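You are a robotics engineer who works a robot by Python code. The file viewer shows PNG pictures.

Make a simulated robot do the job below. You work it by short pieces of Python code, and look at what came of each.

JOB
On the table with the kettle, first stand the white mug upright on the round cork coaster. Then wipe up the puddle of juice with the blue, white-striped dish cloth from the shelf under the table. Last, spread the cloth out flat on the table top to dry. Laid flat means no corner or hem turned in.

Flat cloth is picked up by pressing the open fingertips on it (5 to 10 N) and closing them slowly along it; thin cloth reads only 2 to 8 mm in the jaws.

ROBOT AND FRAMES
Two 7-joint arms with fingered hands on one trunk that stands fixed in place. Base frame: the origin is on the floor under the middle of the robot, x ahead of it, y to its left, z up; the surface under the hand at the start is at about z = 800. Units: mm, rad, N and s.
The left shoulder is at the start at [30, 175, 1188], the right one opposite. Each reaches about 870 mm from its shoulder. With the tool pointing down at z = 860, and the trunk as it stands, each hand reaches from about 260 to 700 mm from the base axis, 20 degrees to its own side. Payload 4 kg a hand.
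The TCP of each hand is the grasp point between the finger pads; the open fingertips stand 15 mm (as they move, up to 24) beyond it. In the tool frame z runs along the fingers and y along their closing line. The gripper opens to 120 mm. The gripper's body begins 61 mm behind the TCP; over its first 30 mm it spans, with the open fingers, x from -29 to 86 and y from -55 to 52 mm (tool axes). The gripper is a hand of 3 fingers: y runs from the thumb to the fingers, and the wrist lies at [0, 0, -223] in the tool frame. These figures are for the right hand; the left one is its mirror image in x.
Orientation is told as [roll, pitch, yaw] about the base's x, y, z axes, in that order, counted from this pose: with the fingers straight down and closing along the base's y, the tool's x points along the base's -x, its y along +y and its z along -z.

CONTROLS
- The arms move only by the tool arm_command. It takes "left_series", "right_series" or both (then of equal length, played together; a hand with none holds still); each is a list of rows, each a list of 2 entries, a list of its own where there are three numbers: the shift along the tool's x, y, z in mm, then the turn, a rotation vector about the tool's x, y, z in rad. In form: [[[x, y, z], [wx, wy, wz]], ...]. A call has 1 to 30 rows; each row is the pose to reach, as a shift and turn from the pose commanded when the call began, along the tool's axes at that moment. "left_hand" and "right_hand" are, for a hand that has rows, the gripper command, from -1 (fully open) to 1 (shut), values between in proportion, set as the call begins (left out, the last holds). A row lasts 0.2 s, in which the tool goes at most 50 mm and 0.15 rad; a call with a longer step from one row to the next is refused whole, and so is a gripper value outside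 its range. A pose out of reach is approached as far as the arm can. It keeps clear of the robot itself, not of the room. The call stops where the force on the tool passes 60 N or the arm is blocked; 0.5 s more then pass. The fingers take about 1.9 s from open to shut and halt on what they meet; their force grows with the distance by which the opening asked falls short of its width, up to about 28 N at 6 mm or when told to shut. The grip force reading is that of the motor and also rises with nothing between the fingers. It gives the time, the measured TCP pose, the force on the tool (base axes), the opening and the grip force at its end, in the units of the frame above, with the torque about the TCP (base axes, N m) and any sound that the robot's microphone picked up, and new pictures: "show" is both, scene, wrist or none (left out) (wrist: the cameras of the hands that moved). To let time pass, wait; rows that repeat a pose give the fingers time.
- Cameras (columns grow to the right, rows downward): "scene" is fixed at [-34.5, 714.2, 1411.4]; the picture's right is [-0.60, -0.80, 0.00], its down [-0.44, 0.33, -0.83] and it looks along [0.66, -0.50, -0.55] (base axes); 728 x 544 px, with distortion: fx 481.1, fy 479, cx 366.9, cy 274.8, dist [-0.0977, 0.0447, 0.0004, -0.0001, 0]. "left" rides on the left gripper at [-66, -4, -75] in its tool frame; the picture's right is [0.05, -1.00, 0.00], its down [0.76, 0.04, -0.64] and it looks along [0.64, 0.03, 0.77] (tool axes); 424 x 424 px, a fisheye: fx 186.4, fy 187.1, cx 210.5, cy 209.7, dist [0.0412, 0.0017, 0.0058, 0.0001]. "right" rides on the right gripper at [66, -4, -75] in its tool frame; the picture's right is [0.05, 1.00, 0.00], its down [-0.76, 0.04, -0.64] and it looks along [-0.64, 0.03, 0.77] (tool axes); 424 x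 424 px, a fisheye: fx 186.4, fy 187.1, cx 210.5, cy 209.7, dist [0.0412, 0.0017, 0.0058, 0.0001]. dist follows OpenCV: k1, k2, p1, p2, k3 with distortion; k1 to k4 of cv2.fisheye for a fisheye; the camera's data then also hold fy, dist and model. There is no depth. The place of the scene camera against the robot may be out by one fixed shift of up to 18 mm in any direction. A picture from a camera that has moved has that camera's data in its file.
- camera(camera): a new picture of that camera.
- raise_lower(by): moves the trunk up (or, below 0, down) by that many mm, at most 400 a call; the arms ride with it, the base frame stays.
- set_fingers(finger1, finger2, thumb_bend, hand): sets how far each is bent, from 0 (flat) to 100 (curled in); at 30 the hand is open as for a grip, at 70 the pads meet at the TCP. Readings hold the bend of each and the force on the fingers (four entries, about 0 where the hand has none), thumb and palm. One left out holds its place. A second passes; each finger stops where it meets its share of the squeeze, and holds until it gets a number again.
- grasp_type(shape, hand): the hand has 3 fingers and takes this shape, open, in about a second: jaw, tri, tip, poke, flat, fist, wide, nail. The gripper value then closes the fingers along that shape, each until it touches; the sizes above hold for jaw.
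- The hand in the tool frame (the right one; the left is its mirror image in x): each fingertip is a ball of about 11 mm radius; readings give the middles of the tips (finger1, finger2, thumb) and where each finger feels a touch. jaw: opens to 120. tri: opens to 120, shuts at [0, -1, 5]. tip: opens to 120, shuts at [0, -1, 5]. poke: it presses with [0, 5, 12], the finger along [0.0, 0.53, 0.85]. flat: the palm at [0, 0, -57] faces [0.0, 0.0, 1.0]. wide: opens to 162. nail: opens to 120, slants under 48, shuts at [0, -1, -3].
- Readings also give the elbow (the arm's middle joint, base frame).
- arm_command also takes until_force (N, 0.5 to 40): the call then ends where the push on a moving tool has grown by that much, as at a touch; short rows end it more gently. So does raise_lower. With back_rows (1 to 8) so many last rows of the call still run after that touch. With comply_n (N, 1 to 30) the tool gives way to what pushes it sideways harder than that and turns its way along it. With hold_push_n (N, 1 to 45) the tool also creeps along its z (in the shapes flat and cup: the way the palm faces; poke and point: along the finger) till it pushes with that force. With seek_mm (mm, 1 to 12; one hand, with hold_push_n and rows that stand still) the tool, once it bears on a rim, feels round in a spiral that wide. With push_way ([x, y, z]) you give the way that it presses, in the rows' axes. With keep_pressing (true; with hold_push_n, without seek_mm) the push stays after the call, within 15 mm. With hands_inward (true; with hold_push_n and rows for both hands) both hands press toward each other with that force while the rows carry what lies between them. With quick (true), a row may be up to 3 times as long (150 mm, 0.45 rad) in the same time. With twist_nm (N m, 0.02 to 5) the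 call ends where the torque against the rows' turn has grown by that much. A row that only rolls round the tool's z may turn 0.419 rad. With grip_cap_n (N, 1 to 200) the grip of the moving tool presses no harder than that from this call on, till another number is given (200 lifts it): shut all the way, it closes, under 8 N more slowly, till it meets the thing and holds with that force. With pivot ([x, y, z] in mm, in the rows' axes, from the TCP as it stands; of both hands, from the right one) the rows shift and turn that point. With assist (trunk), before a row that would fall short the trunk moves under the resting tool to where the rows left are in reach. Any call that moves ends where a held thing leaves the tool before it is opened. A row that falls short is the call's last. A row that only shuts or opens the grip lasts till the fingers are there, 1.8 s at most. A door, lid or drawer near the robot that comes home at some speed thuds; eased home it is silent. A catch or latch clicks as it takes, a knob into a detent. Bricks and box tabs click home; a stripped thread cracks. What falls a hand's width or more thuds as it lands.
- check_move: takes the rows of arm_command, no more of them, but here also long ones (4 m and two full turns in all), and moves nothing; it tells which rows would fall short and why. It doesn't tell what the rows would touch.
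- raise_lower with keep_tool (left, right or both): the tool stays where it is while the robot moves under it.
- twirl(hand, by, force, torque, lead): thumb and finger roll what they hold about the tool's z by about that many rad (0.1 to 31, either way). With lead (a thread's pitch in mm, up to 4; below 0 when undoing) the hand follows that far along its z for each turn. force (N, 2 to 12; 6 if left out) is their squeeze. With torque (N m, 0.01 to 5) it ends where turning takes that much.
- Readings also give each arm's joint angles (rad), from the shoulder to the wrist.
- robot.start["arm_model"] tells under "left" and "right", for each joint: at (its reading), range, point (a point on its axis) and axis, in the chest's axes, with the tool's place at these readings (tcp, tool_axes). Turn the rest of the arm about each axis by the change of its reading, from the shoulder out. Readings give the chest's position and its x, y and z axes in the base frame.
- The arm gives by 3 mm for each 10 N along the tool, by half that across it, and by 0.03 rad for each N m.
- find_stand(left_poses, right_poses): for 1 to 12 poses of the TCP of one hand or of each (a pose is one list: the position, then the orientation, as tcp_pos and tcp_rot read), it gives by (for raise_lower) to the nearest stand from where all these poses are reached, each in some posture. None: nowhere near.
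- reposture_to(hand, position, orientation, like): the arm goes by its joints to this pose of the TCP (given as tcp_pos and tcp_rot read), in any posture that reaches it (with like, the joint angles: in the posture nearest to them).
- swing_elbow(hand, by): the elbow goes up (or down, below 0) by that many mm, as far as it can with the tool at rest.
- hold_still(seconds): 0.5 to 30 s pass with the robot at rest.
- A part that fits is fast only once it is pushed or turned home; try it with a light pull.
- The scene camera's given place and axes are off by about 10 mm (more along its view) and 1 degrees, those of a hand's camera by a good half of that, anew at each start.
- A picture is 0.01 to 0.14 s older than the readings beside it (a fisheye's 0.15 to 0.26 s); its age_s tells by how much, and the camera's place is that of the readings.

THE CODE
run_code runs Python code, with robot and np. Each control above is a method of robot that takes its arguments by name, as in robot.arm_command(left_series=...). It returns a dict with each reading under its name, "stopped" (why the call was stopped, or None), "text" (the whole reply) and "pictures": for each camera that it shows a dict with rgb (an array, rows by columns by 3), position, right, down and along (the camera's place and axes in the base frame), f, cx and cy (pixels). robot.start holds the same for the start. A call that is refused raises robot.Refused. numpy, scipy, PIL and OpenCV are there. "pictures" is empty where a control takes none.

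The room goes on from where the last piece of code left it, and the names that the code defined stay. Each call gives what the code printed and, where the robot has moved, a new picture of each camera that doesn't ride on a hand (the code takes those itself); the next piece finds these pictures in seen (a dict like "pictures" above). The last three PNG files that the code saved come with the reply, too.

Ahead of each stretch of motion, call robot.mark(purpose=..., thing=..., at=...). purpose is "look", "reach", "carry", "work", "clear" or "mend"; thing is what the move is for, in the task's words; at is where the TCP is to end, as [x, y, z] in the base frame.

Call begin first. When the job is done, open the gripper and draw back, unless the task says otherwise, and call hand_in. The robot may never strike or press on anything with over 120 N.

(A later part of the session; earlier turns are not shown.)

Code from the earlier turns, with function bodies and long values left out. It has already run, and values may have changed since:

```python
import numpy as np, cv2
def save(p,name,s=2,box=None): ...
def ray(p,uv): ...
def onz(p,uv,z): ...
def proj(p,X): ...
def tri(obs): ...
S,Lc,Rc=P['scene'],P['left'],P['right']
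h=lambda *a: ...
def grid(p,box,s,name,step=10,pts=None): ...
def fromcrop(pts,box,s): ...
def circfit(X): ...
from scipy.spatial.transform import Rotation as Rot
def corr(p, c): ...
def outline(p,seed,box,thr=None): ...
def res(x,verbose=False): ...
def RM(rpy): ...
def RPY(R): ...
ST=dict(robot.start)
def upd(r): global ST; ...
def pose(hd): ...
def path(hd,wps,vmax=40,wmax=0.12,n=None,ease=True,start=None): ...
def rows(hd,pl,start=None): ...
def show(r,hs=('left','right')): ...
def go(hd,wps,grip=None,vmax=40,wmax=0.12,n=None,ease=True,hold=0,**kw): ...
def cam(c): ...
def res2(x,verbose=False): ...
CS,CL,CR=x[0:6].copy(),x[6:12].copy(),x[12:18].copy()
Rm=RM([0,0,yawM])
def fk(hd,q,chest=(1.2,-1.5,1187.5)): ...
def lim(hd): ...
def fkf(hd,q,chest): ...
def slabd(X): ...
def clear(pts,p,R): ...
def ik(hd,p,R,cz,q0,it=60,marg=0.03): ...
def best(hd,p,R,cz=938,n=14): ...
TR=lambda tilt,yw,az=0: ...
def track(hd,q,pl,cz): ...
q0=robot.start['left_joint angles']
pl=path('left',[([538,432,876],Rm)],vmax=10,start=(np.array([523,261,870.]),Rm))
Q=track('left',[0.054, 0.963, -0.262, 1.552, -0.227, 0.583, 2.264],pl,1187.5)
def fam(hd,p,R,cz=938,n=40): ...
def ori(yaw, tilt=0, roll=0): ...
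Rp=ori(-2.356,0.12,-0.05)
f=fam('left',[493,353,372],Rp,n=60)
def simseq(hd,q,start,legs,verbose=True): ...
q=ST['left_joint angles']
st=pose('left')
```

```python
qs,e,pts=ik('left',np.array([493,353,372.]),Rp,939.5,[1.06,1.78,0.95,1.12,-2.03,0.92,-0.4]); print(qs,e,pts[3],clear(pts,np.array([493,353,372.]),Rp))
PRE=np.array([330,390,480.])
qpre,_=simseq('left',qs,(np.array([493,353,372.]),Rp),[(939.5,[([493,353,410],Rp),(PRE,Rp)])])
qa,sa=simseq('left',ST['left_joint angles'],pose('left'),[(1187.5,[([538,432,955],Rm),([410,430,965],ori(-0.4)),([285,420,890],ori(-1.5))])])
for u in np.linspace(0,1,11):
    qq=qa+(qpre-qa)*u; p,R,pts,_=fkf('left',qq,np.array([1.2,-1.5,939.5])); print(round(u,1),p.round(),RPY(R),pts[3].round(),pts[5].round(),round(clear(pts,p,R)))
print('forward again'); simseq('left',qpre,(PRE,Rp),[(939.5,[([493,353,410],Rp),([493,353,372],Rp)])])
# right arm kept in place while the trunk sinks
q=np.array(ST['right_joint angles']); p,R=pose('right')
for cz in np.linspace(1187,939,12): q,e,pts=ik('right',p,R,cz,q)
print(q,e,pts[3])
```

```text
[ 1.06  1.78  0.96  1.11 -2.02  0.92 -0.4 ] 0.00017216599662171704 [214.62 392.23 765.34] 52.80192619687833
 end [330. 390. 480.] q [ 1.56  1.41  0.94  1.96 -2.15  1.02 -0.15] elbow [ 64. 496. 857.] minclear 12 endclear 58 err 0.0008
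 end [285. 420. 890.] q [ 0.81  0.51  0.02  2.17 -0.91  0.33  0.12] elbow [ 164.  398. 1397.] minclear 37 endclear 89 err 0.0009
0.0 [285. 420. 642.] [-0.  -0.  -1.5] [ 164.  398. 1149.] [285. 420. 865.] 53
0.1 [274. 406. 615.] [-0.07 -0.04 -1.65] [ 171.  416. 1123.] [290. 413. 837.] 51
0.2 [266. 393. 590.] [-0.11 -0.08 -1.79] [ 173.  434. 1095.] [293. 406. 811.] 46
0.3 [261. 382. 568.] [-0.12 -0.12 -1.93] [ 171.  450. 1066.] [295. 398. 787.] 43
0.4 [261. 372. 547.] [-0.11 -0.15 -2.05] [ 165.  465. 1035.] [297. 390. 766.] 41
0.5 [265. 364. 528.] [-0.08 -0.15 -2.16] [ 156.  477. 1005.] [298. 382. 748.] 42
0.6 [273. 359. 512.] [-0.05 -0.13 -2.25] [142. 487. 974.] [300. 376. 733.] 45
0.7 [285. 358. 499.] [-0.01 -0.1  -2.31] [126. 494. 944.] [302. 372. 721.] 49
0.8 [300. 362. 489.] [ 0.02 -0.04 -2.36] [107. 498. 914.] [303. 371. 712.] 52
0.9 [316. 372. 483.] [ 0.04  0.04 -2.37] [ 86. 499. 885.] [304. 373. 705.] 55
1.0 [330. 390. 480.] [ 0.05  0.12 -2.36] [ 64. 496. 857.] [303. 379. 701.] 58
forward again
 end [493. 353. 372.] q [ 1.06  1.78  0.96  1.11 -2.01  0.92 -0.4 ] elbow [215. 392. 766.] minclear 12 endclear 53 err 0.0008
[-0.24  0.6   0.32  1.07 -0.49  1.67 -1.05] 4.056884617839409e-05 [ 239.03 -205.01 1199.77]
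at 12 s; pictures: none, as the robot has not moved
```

```python
robot.mark(purpose='clear',thing='white mug',at=[538,432,955])
p,R=pose('left')
pl=[(p,R)]*3+path('left',[([538,432,945],Rm),([500,432,968],ori(0.35)),([400,430,960],ori(-0.45)),([285,420,890],ori(-1.5))],vmax=35,wmax=0.125)
print(len(pl))
print(robot.check_move(left_series=rows('left',pl))['text'][:300])
r=upd(robot.arm_command(left_series=rows('left',pl),left_hand=-0.7)); show(r); print(r['left_joint angles'])
S4=cam('scene'); L4=cam('left'); save(S4,'s.png',5,(220,260,380,400)); save(L4,'l.png',2)
```

```text
25
every row is in reach
left fingertips at the last pose, as now bent (base frame): [[328.0, 410.0, 886.0], [325.0, 441.0, 886.0], [237.0, 419.0, 888.0]]
t 18.0 stopped None
left tcp_pos=[285.8, 421.5, 891.2] tcp_rot=[-0.003, 0.002, -1.5] wrist_force=[0.2, 0.1, 0.1] opening=102.1 grasp_force=0.0 elbow=[167.1, 398.1, 1395.0] finger forces=[0.1, 0.0, 0.0, 0.1, 0.0, 0.0]
right tcp_pos=[510.2, -69.8, 1039.5] tcp_rot=[0.0, -0.001, 0.001] wrist_force=[0.8, -1.0, 0.0] opening=120.2 grasp_force=0.0 elbow=[282.0, -222.0, 1409.9] finger forces=[0.1, 0.0, 0.0, 0.1, 0.0, 0.0]
[0.796, 0.506, 0.009, 2.171, -0.885, 0.326, 0.11]
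at 18 s; pictures: scene, s.png, l.png
```

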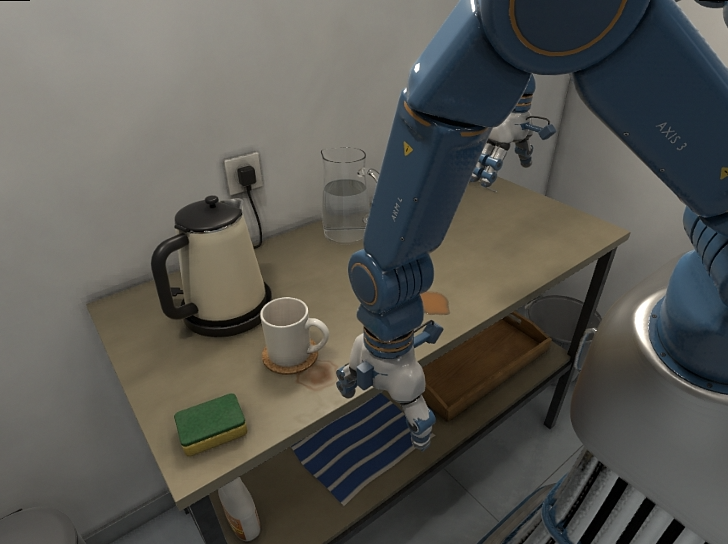

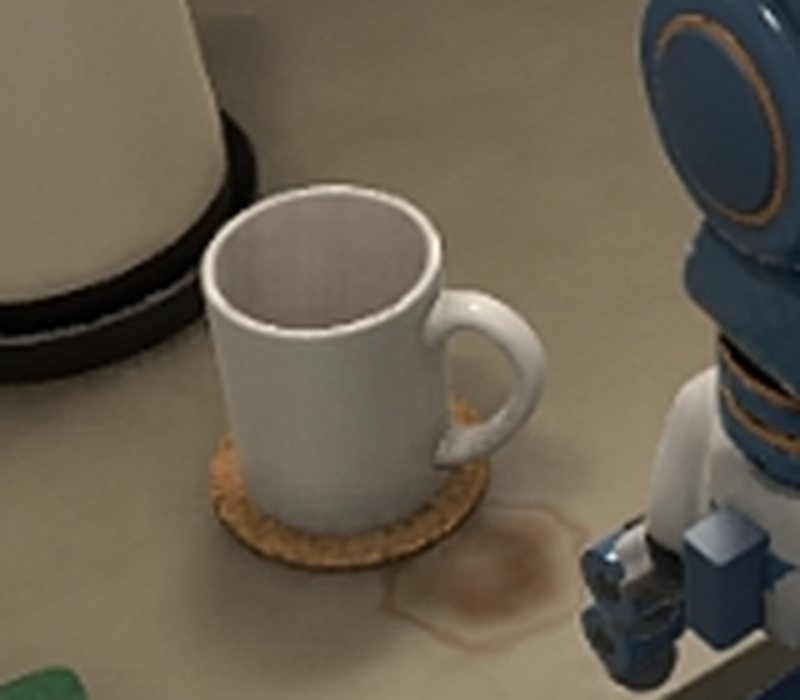

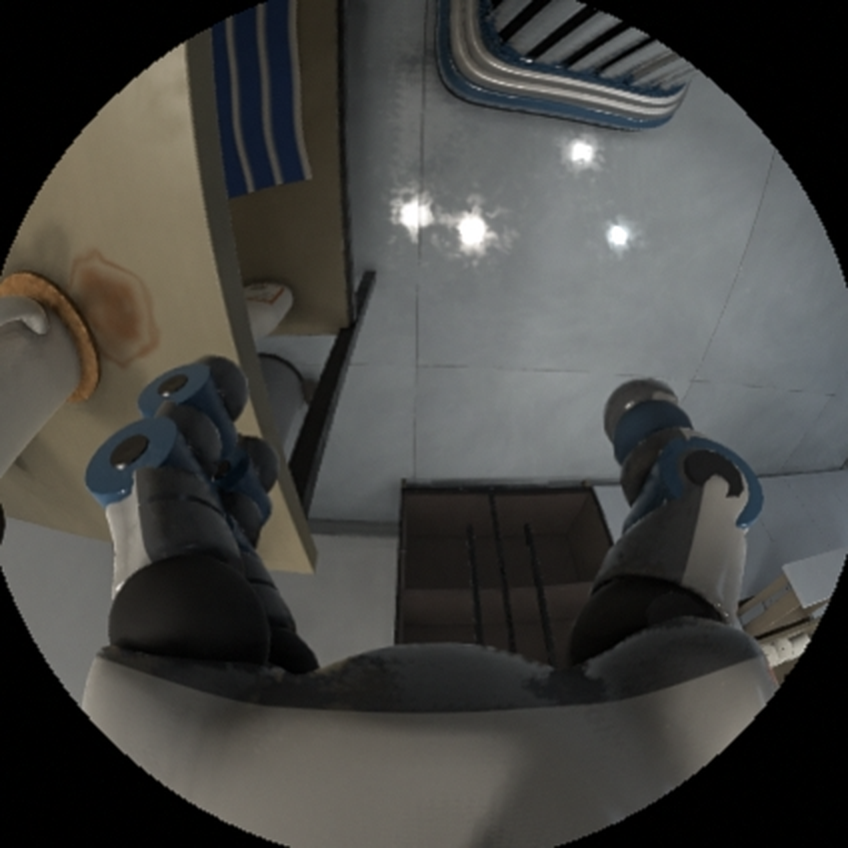

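```python
l4=corr(L4,CL); s=corr(S,CS)
print('edge',onz(l4,h(186,45,200,180,225,310,313,572),795))
print('A',tri([(s,fromcrop([575,543],(200,370),4)[0]),(l4,h(313,178)[0])]))
print('stripe2',tri([(s,fromcrop([517,478],(200,370),4)[0]),(l4,h(280,184)[0])]))
print('shelf edge',[onz(l4,h(339,30,342,180,349,320),z)[:,0] for z in (340,360,380)])
save(L4,'l.png',6,(80,0,220,180))
```

```text
edge [[386.36 296.8  795.  ]
 [387.75 358.1  795.  ]
 [389.02 424.44 795.  ]
 [393.13 699.56 795.  ]]
A (array([460.55, 389.89, 337.58]), [0.3, 0.3])
stripe2 (array([515.61, 393.92, 338.75]), [0.9, 0.9])
shelf edge [array([410.51, 413.78, 419.39]), array([406.56, 409.72, 415.16]), array([402.6 , 405.66, 410.92])]
at 18 s; pictures: l.png
```

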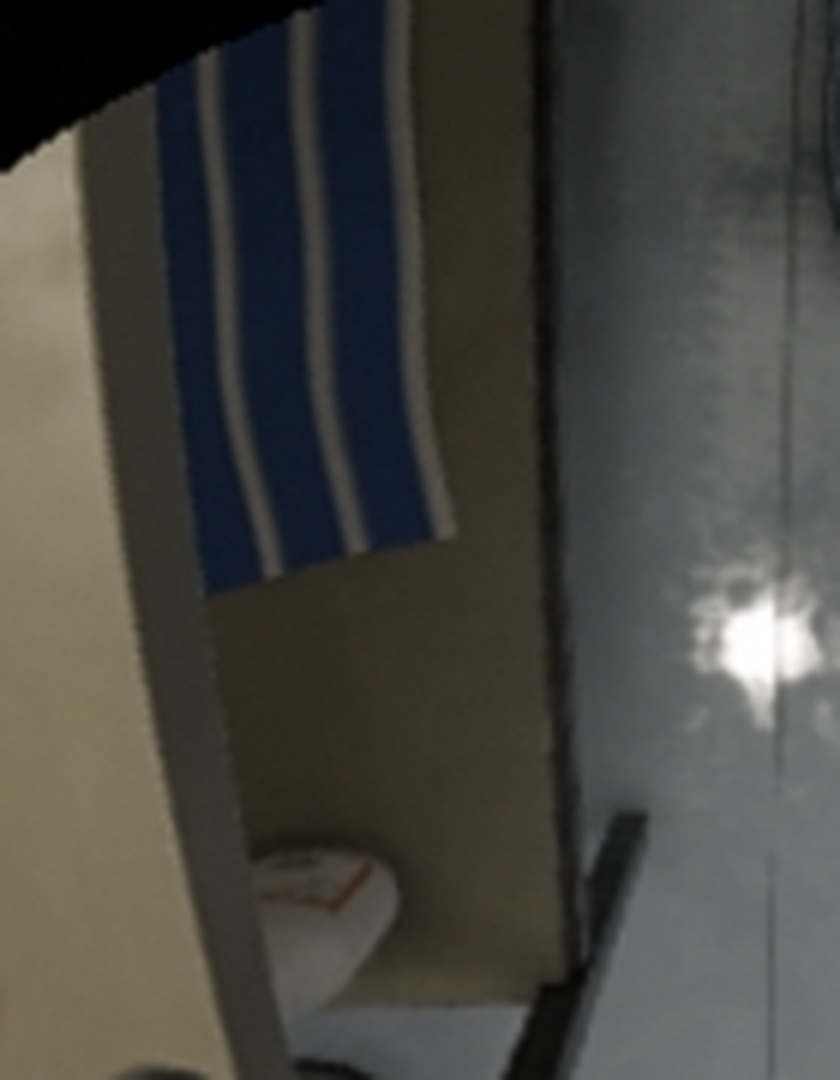

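```python
for tl in (0.12,0.2):
    Rp=ori(-2.356,tl,-0.06); T=np.array([503,347,355.])
    qs,e,pts=ik('left',T,Rp,939.5,[1.06,1.85,1.05,1.05,-2.1,0.92,-0.4]); print(tl,qs,e,pts[3],clear(pts,T,Rp))
robot.mark(purpose='reach',thing='dish cloth',at=[503,347,355])
r=upd(robot.raise_lower(by=-248,keep_tool='right')); show(r); print(r['chest position'],r['trunk travel left (down, up)'])
L5=cam('left'); save(L5,'l.png',2)
```

```text
0.12 [ 1.03  1.87  1.05  0.99 -2.06  0.92 -0.48] 2.2612699897866195e-05 [218.43 371.13 745.36] 64.5272718091396
0.2 [ 1.06  1.86  1.01  1.08 -2.19  0.89 -0.34] 1.6901620847076873e-05 [210.76 377.63 744.81] 71.1949888997476
t 22.2 stopped None
left tcp_pos=[286.0, 421.8, 643.2] tcp_rot=[0.0, 0.002, -1.498] wrist_force=[0.7, 0.0, 0.1] opening=102.1 grasp_force=0.1 elbow=[162.7, 401.2, 1148.4] finger forces=[0.1, 0.1, 0.1, 0.0, 0.1, 0.0]
right tcp_pos=[510.1, -68.3, 1039.3] tcp_rot=[0.0, -0.001, 0.001] wrist_force=[-0.1, -0.8, 0.9] opening=120.2 grasp_force=0.1 elbow=[240.7, -204.3, 1201.3] finger forces=[0.0, 0.0, 0.1, 0.0, 0.0, 0.0]
[1.0, 0.0, 940.8] [-2.0, 538.0]
at 22 s; pictures: scene, l.png
```

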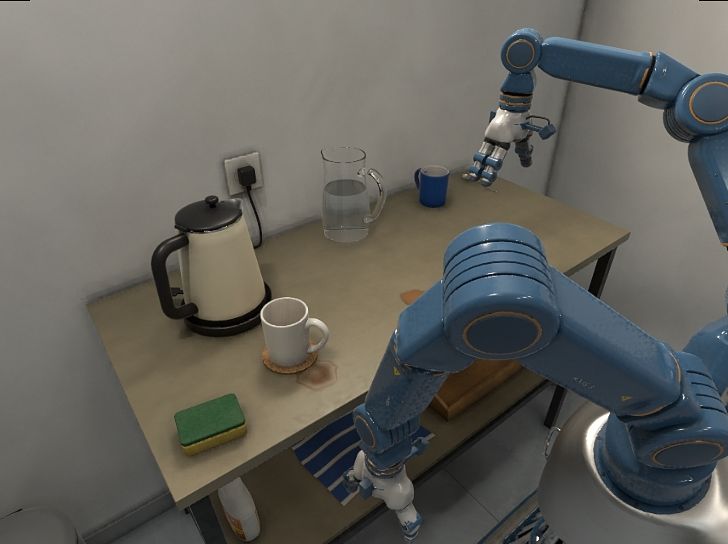

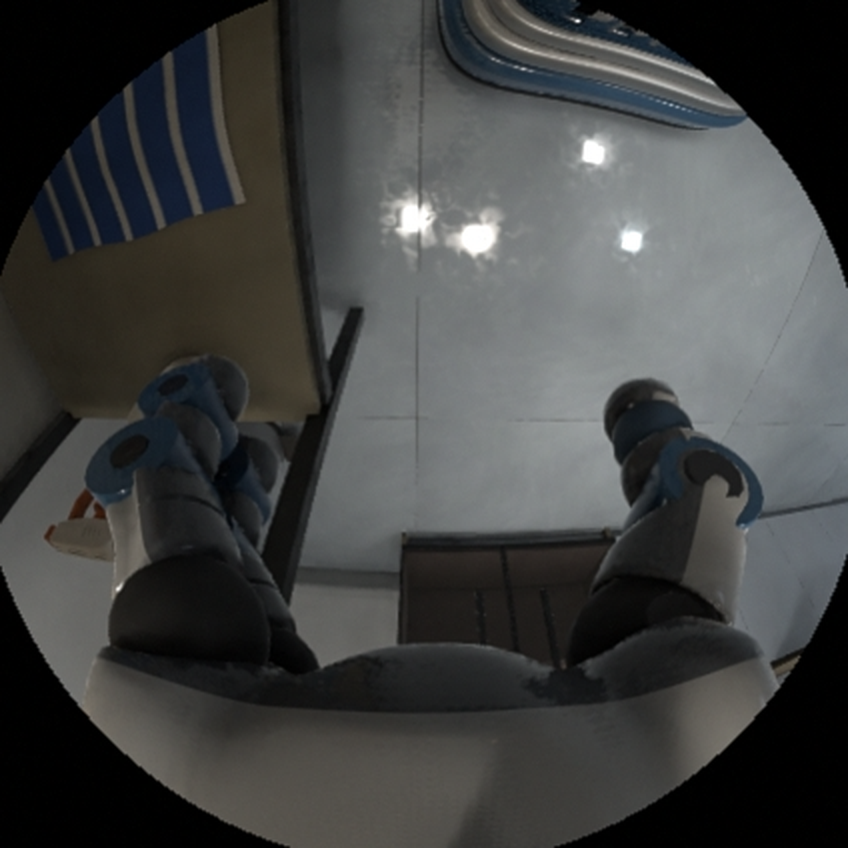

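```python
l5=corr(L5,CL)
A,e=tri([(s,fromcrop([575,543],(200,370),4)[0]),(l4,h(313,178)[0]),(l5,h(245,202)[0])]); print(A,e)
print('left edge',onz(l5,h(245,202,200,214,163,228,130,241,98,246,72,253,54,262),A[2]))
print('near edge',onz(l5,h(245,202,232,160,224,110,217,40),A[2]))
Rp=ori(-2.356,0.10,-0.055); T=np.array([A[0]+43,A[1]-43,A[2]+16]); cz=940.8
qs,e,pts=ik('left',T,Rp,cz,[1.0,1.80,0.9,1.0,-1.95,0.85,-0.45]); print(qs,e,pts[3],clear(pts,T,Rp))
PRE=np.array([335,375,445.])
qpre,_=simseq('left',qs,(T,Rp),[(cz,[(T+[0,0,40],Rp),(PRE,Rp)])])
qa=np.array(ST['left_joint angles'])
for u in np.linspace(0,1,11):
    qq=qa+(qpre-qa)*u; p,R,pts,_=fkf('left',qq,np.array([1.0,0,cz])); print(round(u,1),p.round(),RPY(R),pts[3].round(),pts[5].round(),round(clear(pts,p,R)))
```

```text
[460.61 390.18 341.45] [2.0, 0.9, 2.8]
left edge [[463.66 390.2  341.45]
 [517.91 395.08 341.45]
 [569.12 402.4  341.45]
 [621.02 408.88 341.45]
 [674.48 405.5  341.45]
 [724.78 405.34 341.45]
 [766.25 410.1  341.45]]
near edge [[463.66 390.2  341.45]
 [471.47 346.21 341.45]
 [473.76 296.04 341.45]
 [474.73 226.91 341.45]]
[ 0.98  1.81  0.93  0.97 -1.91  0.86 -0.47] 1.0268796448663186e-05 [232.72 372.04 762.56] 49.78412604059123
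 end [335. 375. 445.] q [ 1.47  1.44  0.83  1.87 -2.17  0.94 -0.1 ] elbow [ 90. 489. 846.] minclear 18 endclear 78 err 0.0009
0.0 [286. 422. 644.] [-0.   0.  -1.5] [ 164.  400. 1150.] [286. 421. 867.] 52
0.1 [278. 411. 616.] [-0.06 -0.03 -1.64] [ 173.  417. 1123.] [292. 416. 838.] 48
0.2 [272. 401. 589.] [-0.1  -0.06 -1.78] [ 177.  434. 1095.] [297. 410. 810.] 42
0.3 [270. 391. 564.] [-0.11 -0.1  -1.91] [ 177.  449. 1064.] [300. 403. 784.] 38
0.4 [270. 382. 541.] [-0.1  -0.12 -2.03] [ 173.  463. 1033.] [302. 396. 760.] 36
0.5 [274. 374. 519.] [-0.08 -0.12 -2.13] [ 166.  475. 1001.] [304. 388. 739.] 39
0.6 [282. 368. 499.] [-0.05 -0.11 -2.22] [156. 484. 969.] [306. 381. 719.] 45
0.7 [293. 363. 481.] [-0.01 -0.08 -2.29] [142. 491. 937.] [307. 375. 703.] 54
0.8 [306. 363. 466.] [ 0.02 -0.03 -2.34] [126. 494. 906.] [309. 371. 689.] 62
0.9 [321. 367. 454.] [ 0.04  0.03 -2.36] [109. 494. 875.] [310. 369. 677.] 70
1.0 [335. 376. 445.] [ 0.06  0.1  -2.36] [ 90. 490. 846.] [311. 369. 666.] 78
at 22 s; pictures: none, as the robot has not moved
```

```python
Rp=ori(-2.24,0.10,-0.055)
qpre,e,_=ik('left',PRE,Rp,cz,qpre)
r=upd(robot.reposture_to(hand='left',position=PRE.tolist(),orientation=RPY(Rp).tolist(),like=qpre.tolist())); show(r); print(r['left_joint angles'],qpre,r['chest position'])
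L6=cam('left'); save(L6,'l.png',2)
```

```text
t 24.6 stopped None
left tcp_pos=[335.2, 375.5, 445.9] tcp_rot=[0.057, 0.102, -2.241] wrist_force=[0.7, 0.5, -0.5] opening=102.1 grasp_force=0.0 elbow=[97.8, 493.0, 856.8] finger forces=[0.0, 0.1, 0.0, 0.0, 0.0, 0.0]
right tcp_pos=[510.0, -68.4, 1038.8] tcp_rot=[0.0, -0.001, 0.001] wrist_force=[-1.2, -0.3, 0.1] opening=120.2 grasp_force=0.1 elbow=[239.0, -202.9, 1201.8] finger forces=[0.0, 0.0, 0.0, 0.1, 0.0, 0.0]
[1.438, 1.412, 0.794, 1.881, -2.176, 0.916, 0.07] [ 1.49  1.46  0.85  1.87 -2.19  0.97  0.01] [0.8, 0.1, 940.3]
at 25 s; pictures: scene, l.png
```

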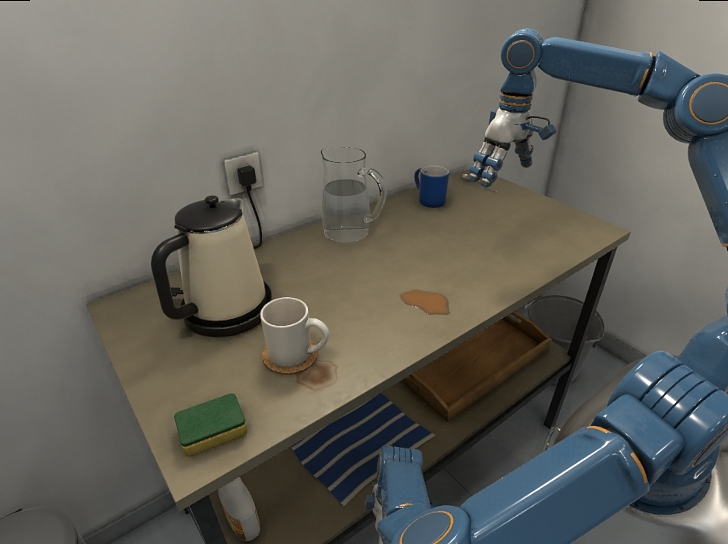

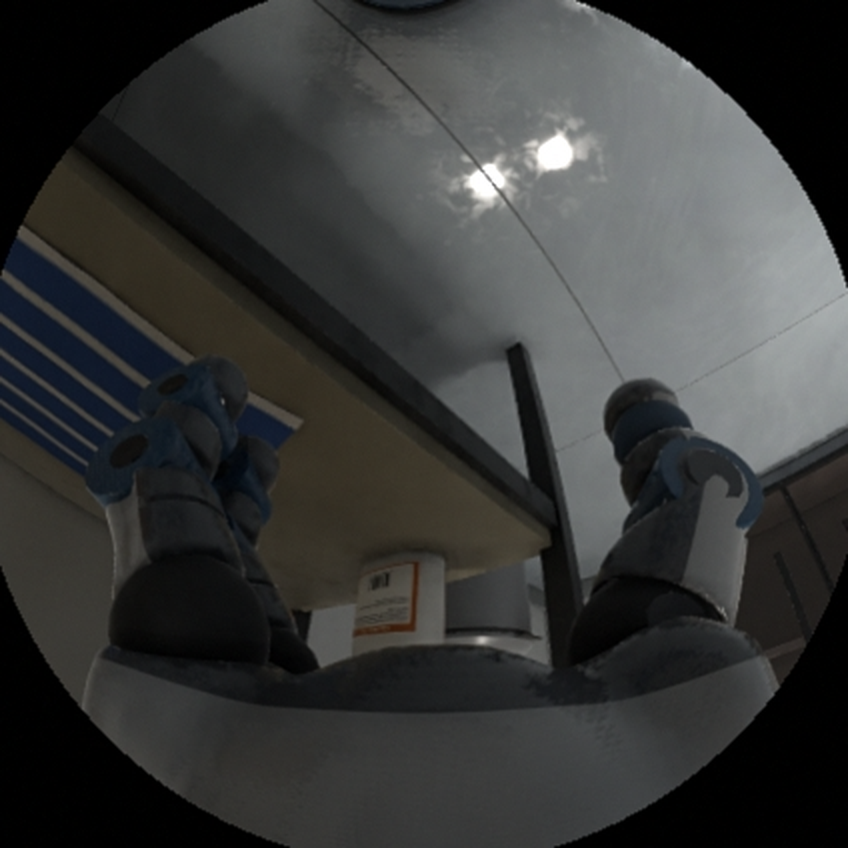

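```python
l6=corr(L6,CL)
A,e=tri([(s,fromcrop([575,543],(200,370),4)[0]),(l4,h(313,178)[0]),(l5,h(245,202)[0]),(l6,h(304,421)[0])]); print(A,e)
u=Rp[:,1].copy(); u[2]=0; u/=np.linalg.norm(u)
T=A+u*71+[0,0,16]; print(T)
wps=[([395,365,410],Rp),(T+[0,0,26],Rp)]
pl=path('left',wps,vmax=25)
Q=track('left',ST['left_joint angles'],pl+[(T,Rp)],940.3); print([round(clear(a[2],p,R)) for a,(p,R) in zip(Q,pl+[(T,Rp)])],Q[-1][0],Q[-1][2][3])
c=robot.check_move(left_series=rows('left',pl+[(T-[0,0,8],Rp)]))['text']; print(c)
assert 'every row' in c
r=go('left',wps,vmax=25,grip=-0.2); print(r['left_joint angles'],r['chest position'],r['left_fingertips'])
L7=cam('left'); save(L7,'l.png',2)
```

```text
[458.06 389.88 350.57] [4.7, 0.9, 1.3, 3.7]
[513.5  345.53 366.57]
[77, 76, 73, 66, 57, 49, 40, 30, 23, 20, 36] [ 0.94  1.78  0.89  0.96 -1.86  0.86 -0.34] [243.87 368.94 771.87]
every row is in reach
left fingertips at the last pose, as now bent (base frame): [[553.0, 295.0, 354.0], [570.0, 319.0, 357.0], [464.0, 385.0, 351.0]]
t 27.1 stopped None
left tcp_pos=[511.7, 344.9, 392.1] tcp_rot=[0.055, 0.096, -2.242] wrist_force=[-0.3, 0.5, -0.5] opening=72.2 grasp_force=0.1 elbow=[240.1, 387.0, 789.7] finger forces=[0.1, 0.0, 0.0, 0.0, 0.0, 0.0]
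[0.963, 1.716, 0.897, 1.082, -1.881, 0.909, -0.272] [0.0, -0.6, 939.4] [[-14.8, 45.3, 5.3], [14.9, 46.0, 5.4], [0.1, -47.8, 4.3]]
at 27 s; pictures: scene, l.png
```

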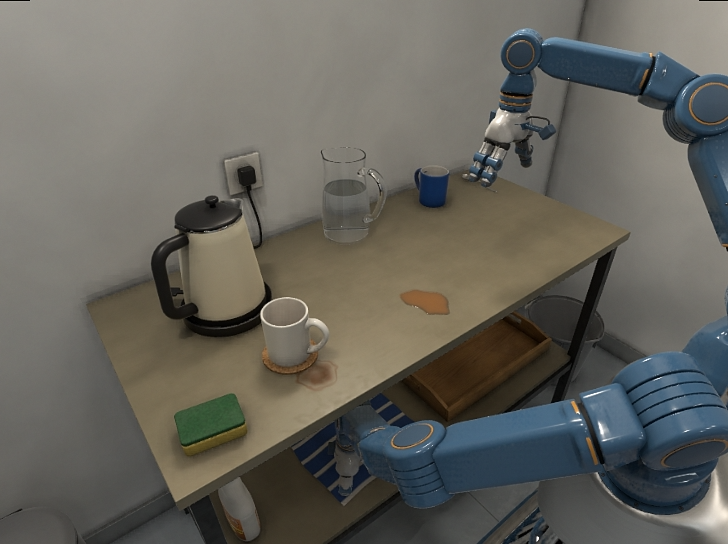

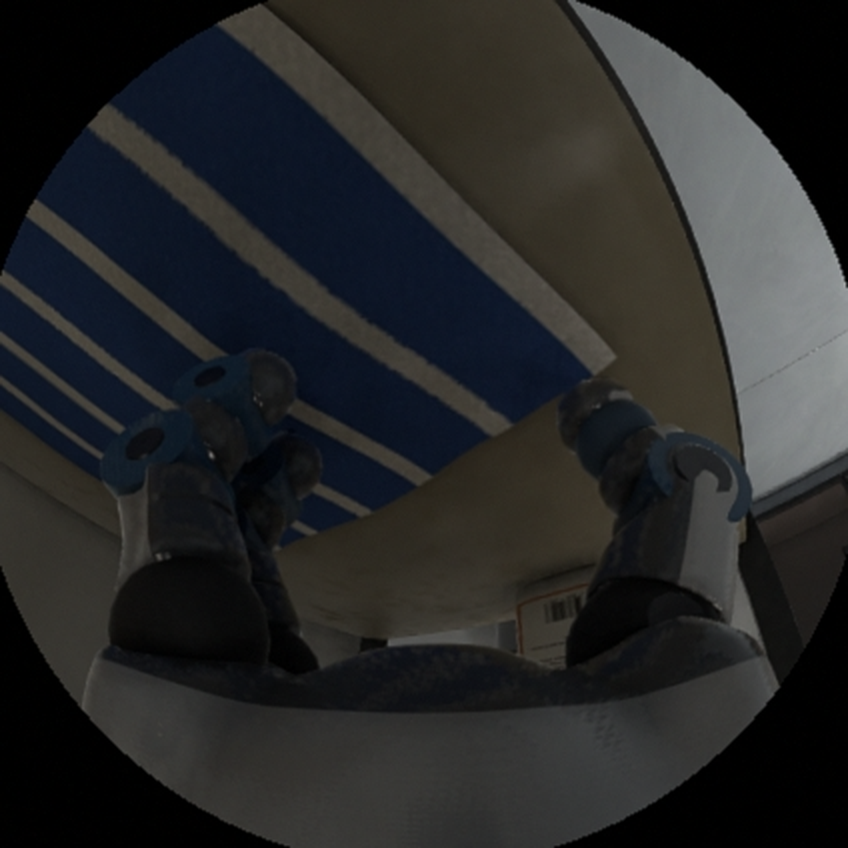

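```python
l7=corr(L7,CL)
obs=[(l4,h(313,178)[0]),(l5,h(245,202)[0]),(l6,h(304,421)[0]),(l7,h(617,357)[0])]
A,e=tri(obs); print(A,e, tri(obs[2:]))
print(onz(l7,h(617,357,512,427,433,477,372,513,540,275,400,130),A[2]))
p,R=pose('left'); print('tips',p+np.array(ST['left_fingertips'])@R.T)
T=A+u*71+[0,0,16]; print(T)
assert np.linalg.norm(T[:2]-p[:2])<10
r=go('left',[([T[0],T[1],375],Rp),([T[0],T[1],352],Rp)],n=9,ease=False,until_force=3); print(r['text'][:700])
```

```text
[459.93 388.83 350.63] [2.6, 0.7, 1.9, 1.8] (array([461.75, 388.19, 351.07]), [0.5, 0.5])
[[461.6  387.96 350.63]
 [512.55 394.44 350.63]
 [561.66 400.78 350.63]
 [613.28 406.75 350.63]
 [468.92 343.4  350.63]
 [472.91 285.95 350.63]]
tips [[538.35 305.26 387.89]
 [557.29 327.98 390.68]
 [474.99 375.03 385.22]]
[515.38 344.48 366.63]
t 28.9 stopped stopped in row 7 (left hand): the force on the tool changed by as much as was asked; the commanded pose now lies on the row's line, as far along as the tool got
left tcp_pos=[516.1, 344.8, 370.3] tcp_rot=[0.053, 0.099, -2.24] wrist_force=[0.2, -0.3, 1.5] opening=72.1 grasp_force=0.0 elbow=[249.3, 369.5, 773.1] finger forces=[0.1, 0.1, 0.0, 0.1, 1.2, 0.0]
t: 28.9
left_tcp_pos: [516.1, 344.8, 370.3]
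left_tcp_rot: [0.053, 0.099, -2.24]
left_wrist_force: [0.2, -0.3, 1.5]
left_moment: [0.07, 0.05, -0.01]
left_opening: 72.1
left_grasp_force: 0.0
left_shape: jaw
left_bend: [46.0, 46.0, 46.0]
left_finger forces: [0.1, 0.1, 0.0, 0.1, 1.2, 0.0]
left_fingertips: [[-14.8, 45.3, 5.3], [14.9, 46.0, 5.4], [0.1, -48.6, 3.0]]
left_touch: [-, -, [-7.5, -52.4, 17.2]]
left_joint angles: [0.922, 1.773, 0.89, 0.955, -1.85, 0.873, -0.337]
left_elbow: [249.3, 369.5, 773.1]
right_tcp_pos: [510.5, -69.1, 1040.0]
right_tcp_rot: [0.0, -0.001, 0.001]
right_wrist_force: [-0.5, 1.0, -0.2]
right_moment: [0.0, -0.02, -0.01]
right_opening: 120.2
right_grasp_force: 0.0
right_
at 29 s; pictures: scene
```

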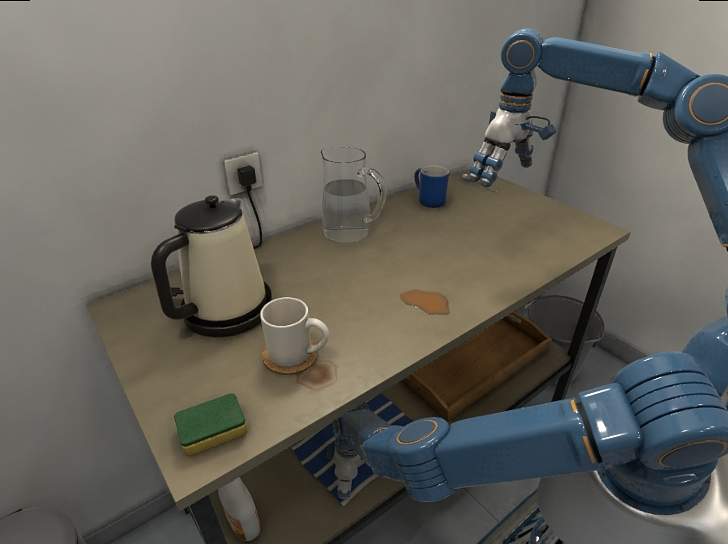

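```python
r=upd(robot.arm_command(left_series=[[[0,0,0.5],[0.012,0,0]],[[0,0,1],[0.025,0,0]],[[0,0,1],[0.025,0,0]],[[0,0,1],[0.025,0,0]]],hold_push_n=7,keep_pressing=True)); show(r,('left',)); print(r.get('left_touch'),r['left_fingertips'],r['left_moment'])
L8=cam('left')
def bright(p,name,g=0.6,s=2,box=None):
    q=dict(p); q['rgb']=(255*(p['rgb']/255.)**g).astype(np.uint8); save(q,name,s,box)
bright(L8,'l.png')
```

```text
t 30.0 stopped None
left tcp_pos=[516.8, 344.2, 367.6] tcp_rot=[0.021, 0.101, -2.239] wrist_force=[-0.6, -0.5, 6.1] opening=71.7 grasp_force=0.1 elbow=[250.2, 362.3, 772.8] finger forces=[0.4, 0.0, 0.0, 0.0, 3.7, 0.0]
[[-21.7, 47.1, 17.3], None, [-7.6, -52.7, 16.1]] [[-14.5, 47.3, 5.2], [14.9, 46.0, 5.4], [0.1, -48.6, 3.0]] [0.08, 0.17, -0.03]
at 30 s; pictures: scene, l.png
```

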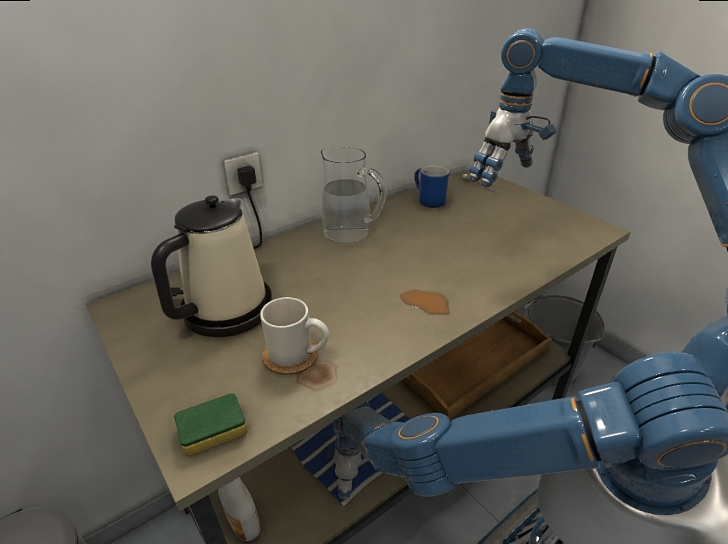

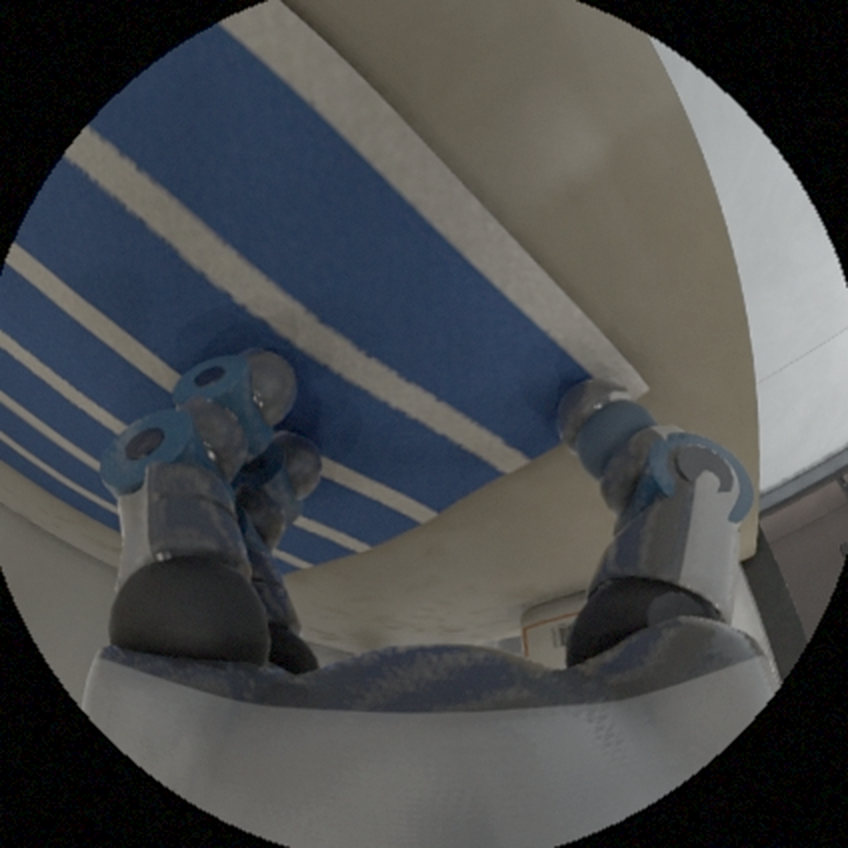

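```python
Z=[[0,0,0],[0,0,0]]
r=upd(robot.arm_command(left_series=[Z]*4,left_hand=0.4,hold_push_n=7,keep_pressing=True,grip_cap_n=7)); show(r,('left',)); print(r.get('left_touch'),r['left_fingertips'],r['left_moment'])
L8=cam('left'); bright(L8,'l.png')
```

```text
t 31.5 stopped None
left tcp_pos=[517.0, 344.9, 366.3] tcp_rot=[0.025, 0.098, -2.24] wrist_force=[-1.6, 0.5, 4.6] opening=36.6 grasp_force=6.9 elbow=[250.2, 362.3, 772.8] finger forces=[0.0, 0.0, 0.0, 0.0, 1.8, 0.0]
[None, None, [-6.6, -28.2, 16.6]] [[-14.9, 25.8, 4.4], [14.5, 25.9, 4.0], [0.0, -28.0, 1.7]] [-0.03, 0.09, -0.01]
at 32 s; pictures: scene, l.png
```

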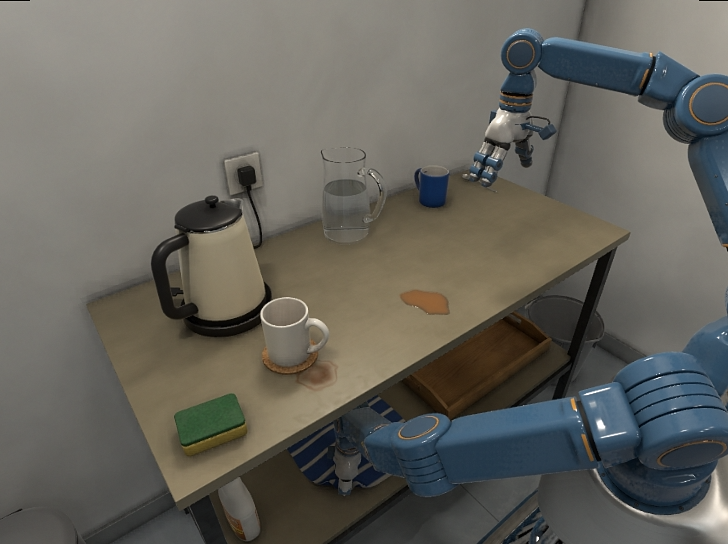

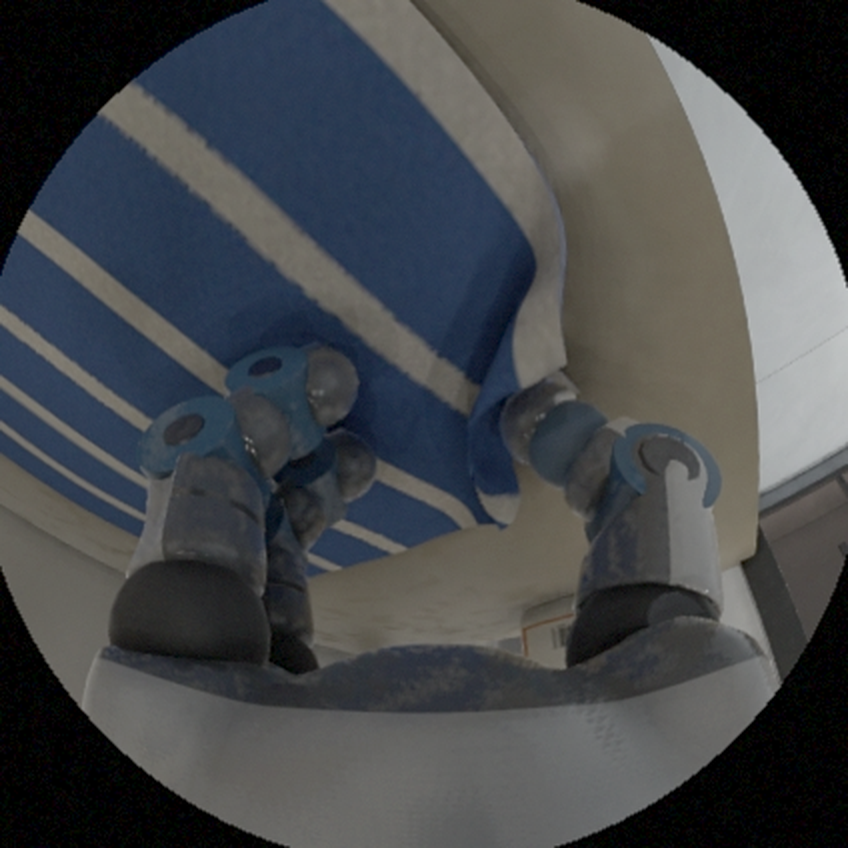

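```python
r=upd(robot.arm_command(left_series=[[[0,0,0],[0.02,0,0]]]*5,left_hand=1,hold_push_n=6,grip_cap_n=200)); show(r,('left',)); print(r.get('left_touch'),r['left_fingertips'],r['left_moment'])
L8=cam('left'); bright(L8,'l.png')
```

```text
t 32.6 stopped stopped in row 3 (left hand): the held thing left the tool; the commanded pose is now the measured one
left tcp_pos=[518.1, 343.2, 367.5] tcp_rot=[0.008, 0.103, -2.24] wrist_force=[-0.3, -0.6, 5.2] opening=16.4 grasp_force=0.0 elbow=[254.4, 356.7, 774.8] finger forces=[0.4, 0.0, 0.0, 0.1, 2.2, 0.0]
[[-20.4, 11.8, 14.2], None, [-7.2, -16.7, 16.1]] [[-14.7, 15.4, 2.5], [15.1, 18.0, 5.7], [0.0, -17.8, 2.4]] [-0.05, 0.03, -0.01]
at 33 s; pictures: scene, l.png
```

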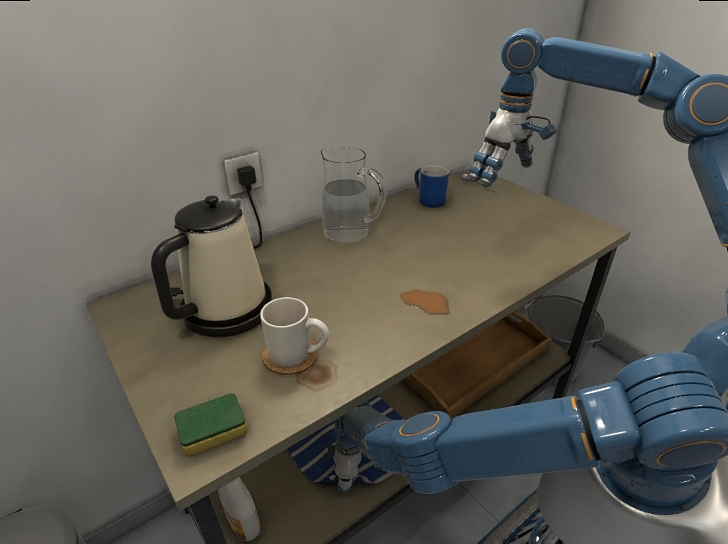

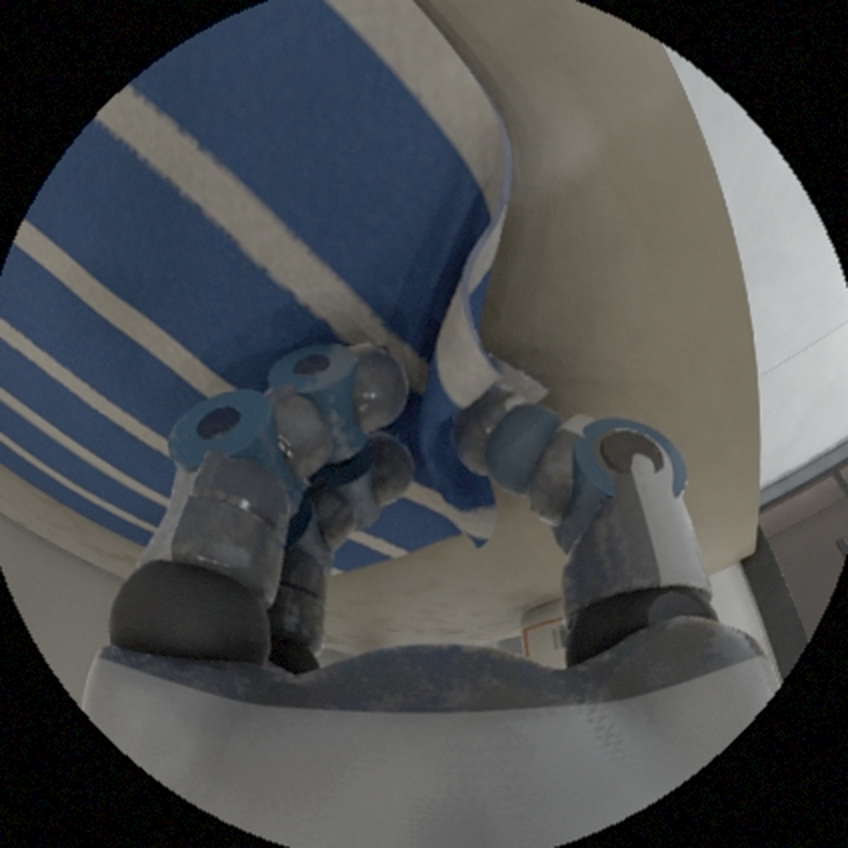

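```python
r=upd(robot.arm_command(left_series=[Z]*4,left_hand=1)); show(r,('left',)); print(r.get('left_touch'),r['left_fingertips'],r['left_moment'])
L8=cam('left'); bright(L8,'l.png')
```

```text
t 33.9 stopped None
left tcp_pos=[518.4, 344.4, 369.6] tcp_rot=[0.011, 0.104, -2.236] wrist_force=[1.4, -0.1, 9.5] opening=0.0 grasp_force=28.2 elbow=[254.7, 359.0, 772.1] finger forces=[3.6, 0.0, 0.1, 0.0, 0.0, 0.1]
[[-21.4, 9.3, 16.8], None, None] [[-15.8, 5.3, 6.2], [15.8, 7.2, 5.6], [0.0, -10.2, 3.5]] [-0.12, 0.0, 0.06]
at 34 s; pictures: scene, l.png
```

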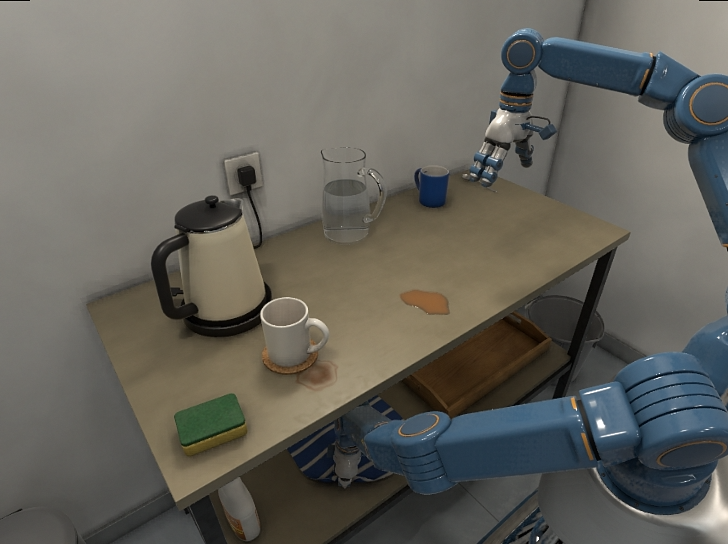

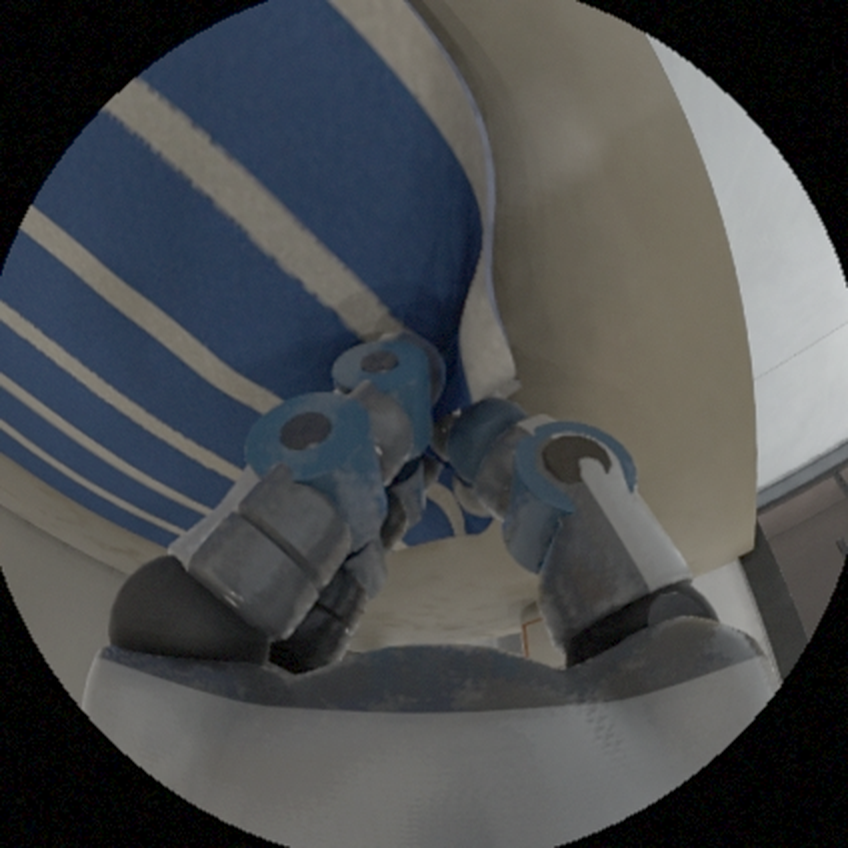

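```python
robot.mark(purpose='carry',thing='dish cloth',at=[490,345,405])
p,R=pose('left')
r=go('left',[([p[0]-3,p[1],385],R),([488,345,405],R)],vmax=12); print(r.get('left_touch'),r['left_fingertips'])
L8=cam('left'); bright(L8,'l.png')
```

```text
t 35.9 stopped None
left tcp_pos=[486.3, 345.5, 400.5] tcp_rot=[0.008, 0.106, -2.24] wrist_force=[-0.3, 0.4, -0.1] opening=0.0 grasp_force=13.2 elbow=[232.7, 406.6, 803.7] finger forces=[0.0, 0.0, 0.0, 0.0, 0.1, 0.1]
None [[-24.2, -0.2, 1.9], [23.1, 3.1, 2.8], [-0.2, -1.0, 0.5]]
at 36 s; pictures: scene, l.png
```

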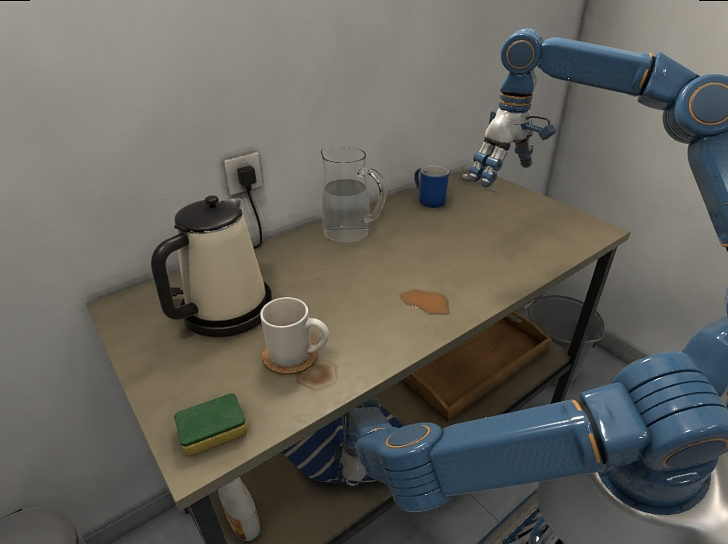

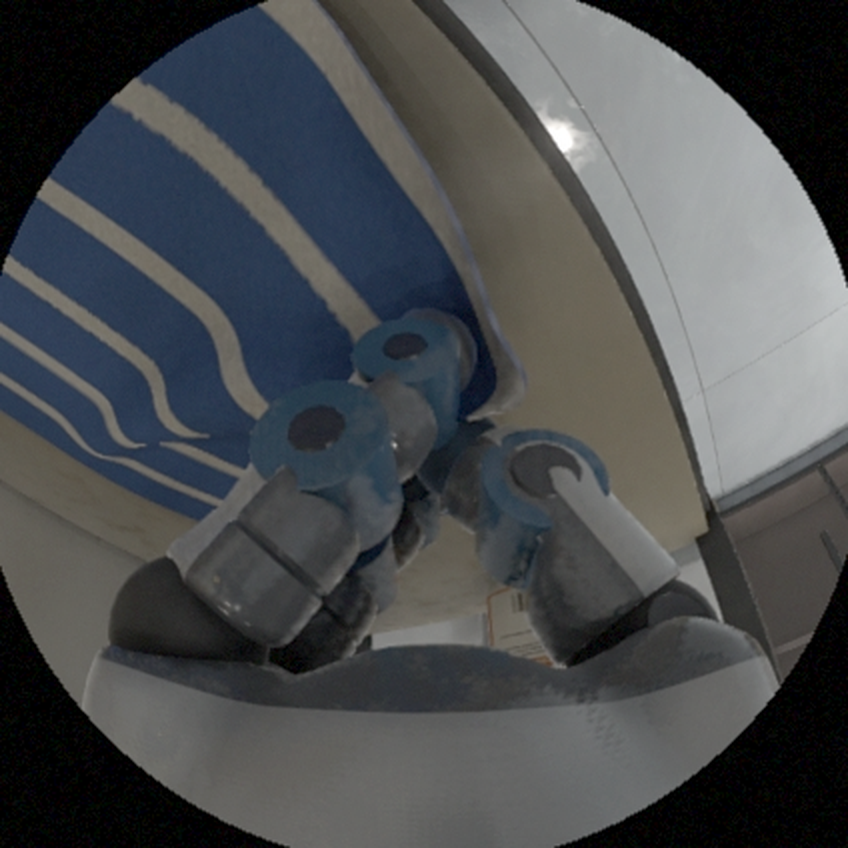

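```python
Rv=ori(-2.24,0.08,0)
wps=[([400,355,425],Rv),([315,365,475],Rv),([285,365,570],Rv),([285,360,720],Rv)]
pl=path('left',wps,vmax=30)
Q=track('left',ST['left_joint angles'],pl,940); print([round(clear(a[2],p,R)) for a,(p,R) in zip(Q,pl)],Q[-1][0],Q[-1][2][3],max(a[1] for a in Q))
c=robot.check_move(left_series=rows('left',pl))['text']; print(c)
assert 'every row' in c and min(clear(a[2],p,R) for a,(p,R) in zip(Q,pl))>15
robot.mark(purpose='carry',thing='dish cloth',at=[285,360,720])
r=go('left',wps,vmax=30); print(r['left_fingertips'],r['left_joint angles'])
L8=cam('left'); bright(L8,'l.png')
```

```text
[20, 27, 34, 42, 51, 59, 61, 59, 58, 61, 63, 61, 60, 58, 57, 56, 55] [ 1.67  0.64  1.3   2.41 -1.45  0.94 -0.02] [  43.87  458.5  1115.26] 0.0008830347591410737
every row is in reach
left fingertips at the last pose, as now bent (base frame): [[270.0, 343.0, 716.0], [301.0, 378.0, 719.0], [285.0, 361.0, 719.0]]
t 40.5 stopped None
left tcp_pos=[285.9, 361.4, 718.3] tcp_rot=[-0.001, 0.072, -2.239] wrist_force=[-0.3, -0.6, 0.0] opening=0.0 grasp_force=12.8 elbow=[36.7, 468.7, 1102.6] finger forces=[0.1, 0.0, 0.0, 0.0, 0.0, 0.0]
[[-24.2, -0.2, 1.9], [23.9, -2.7, 0.9], [0.6, 0.9, -0.1]] [1.695, 0.684, 1.339, 2.402, -1.454, 0.997, -0.019]
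at 41 s; pictures: scene, l.png
```

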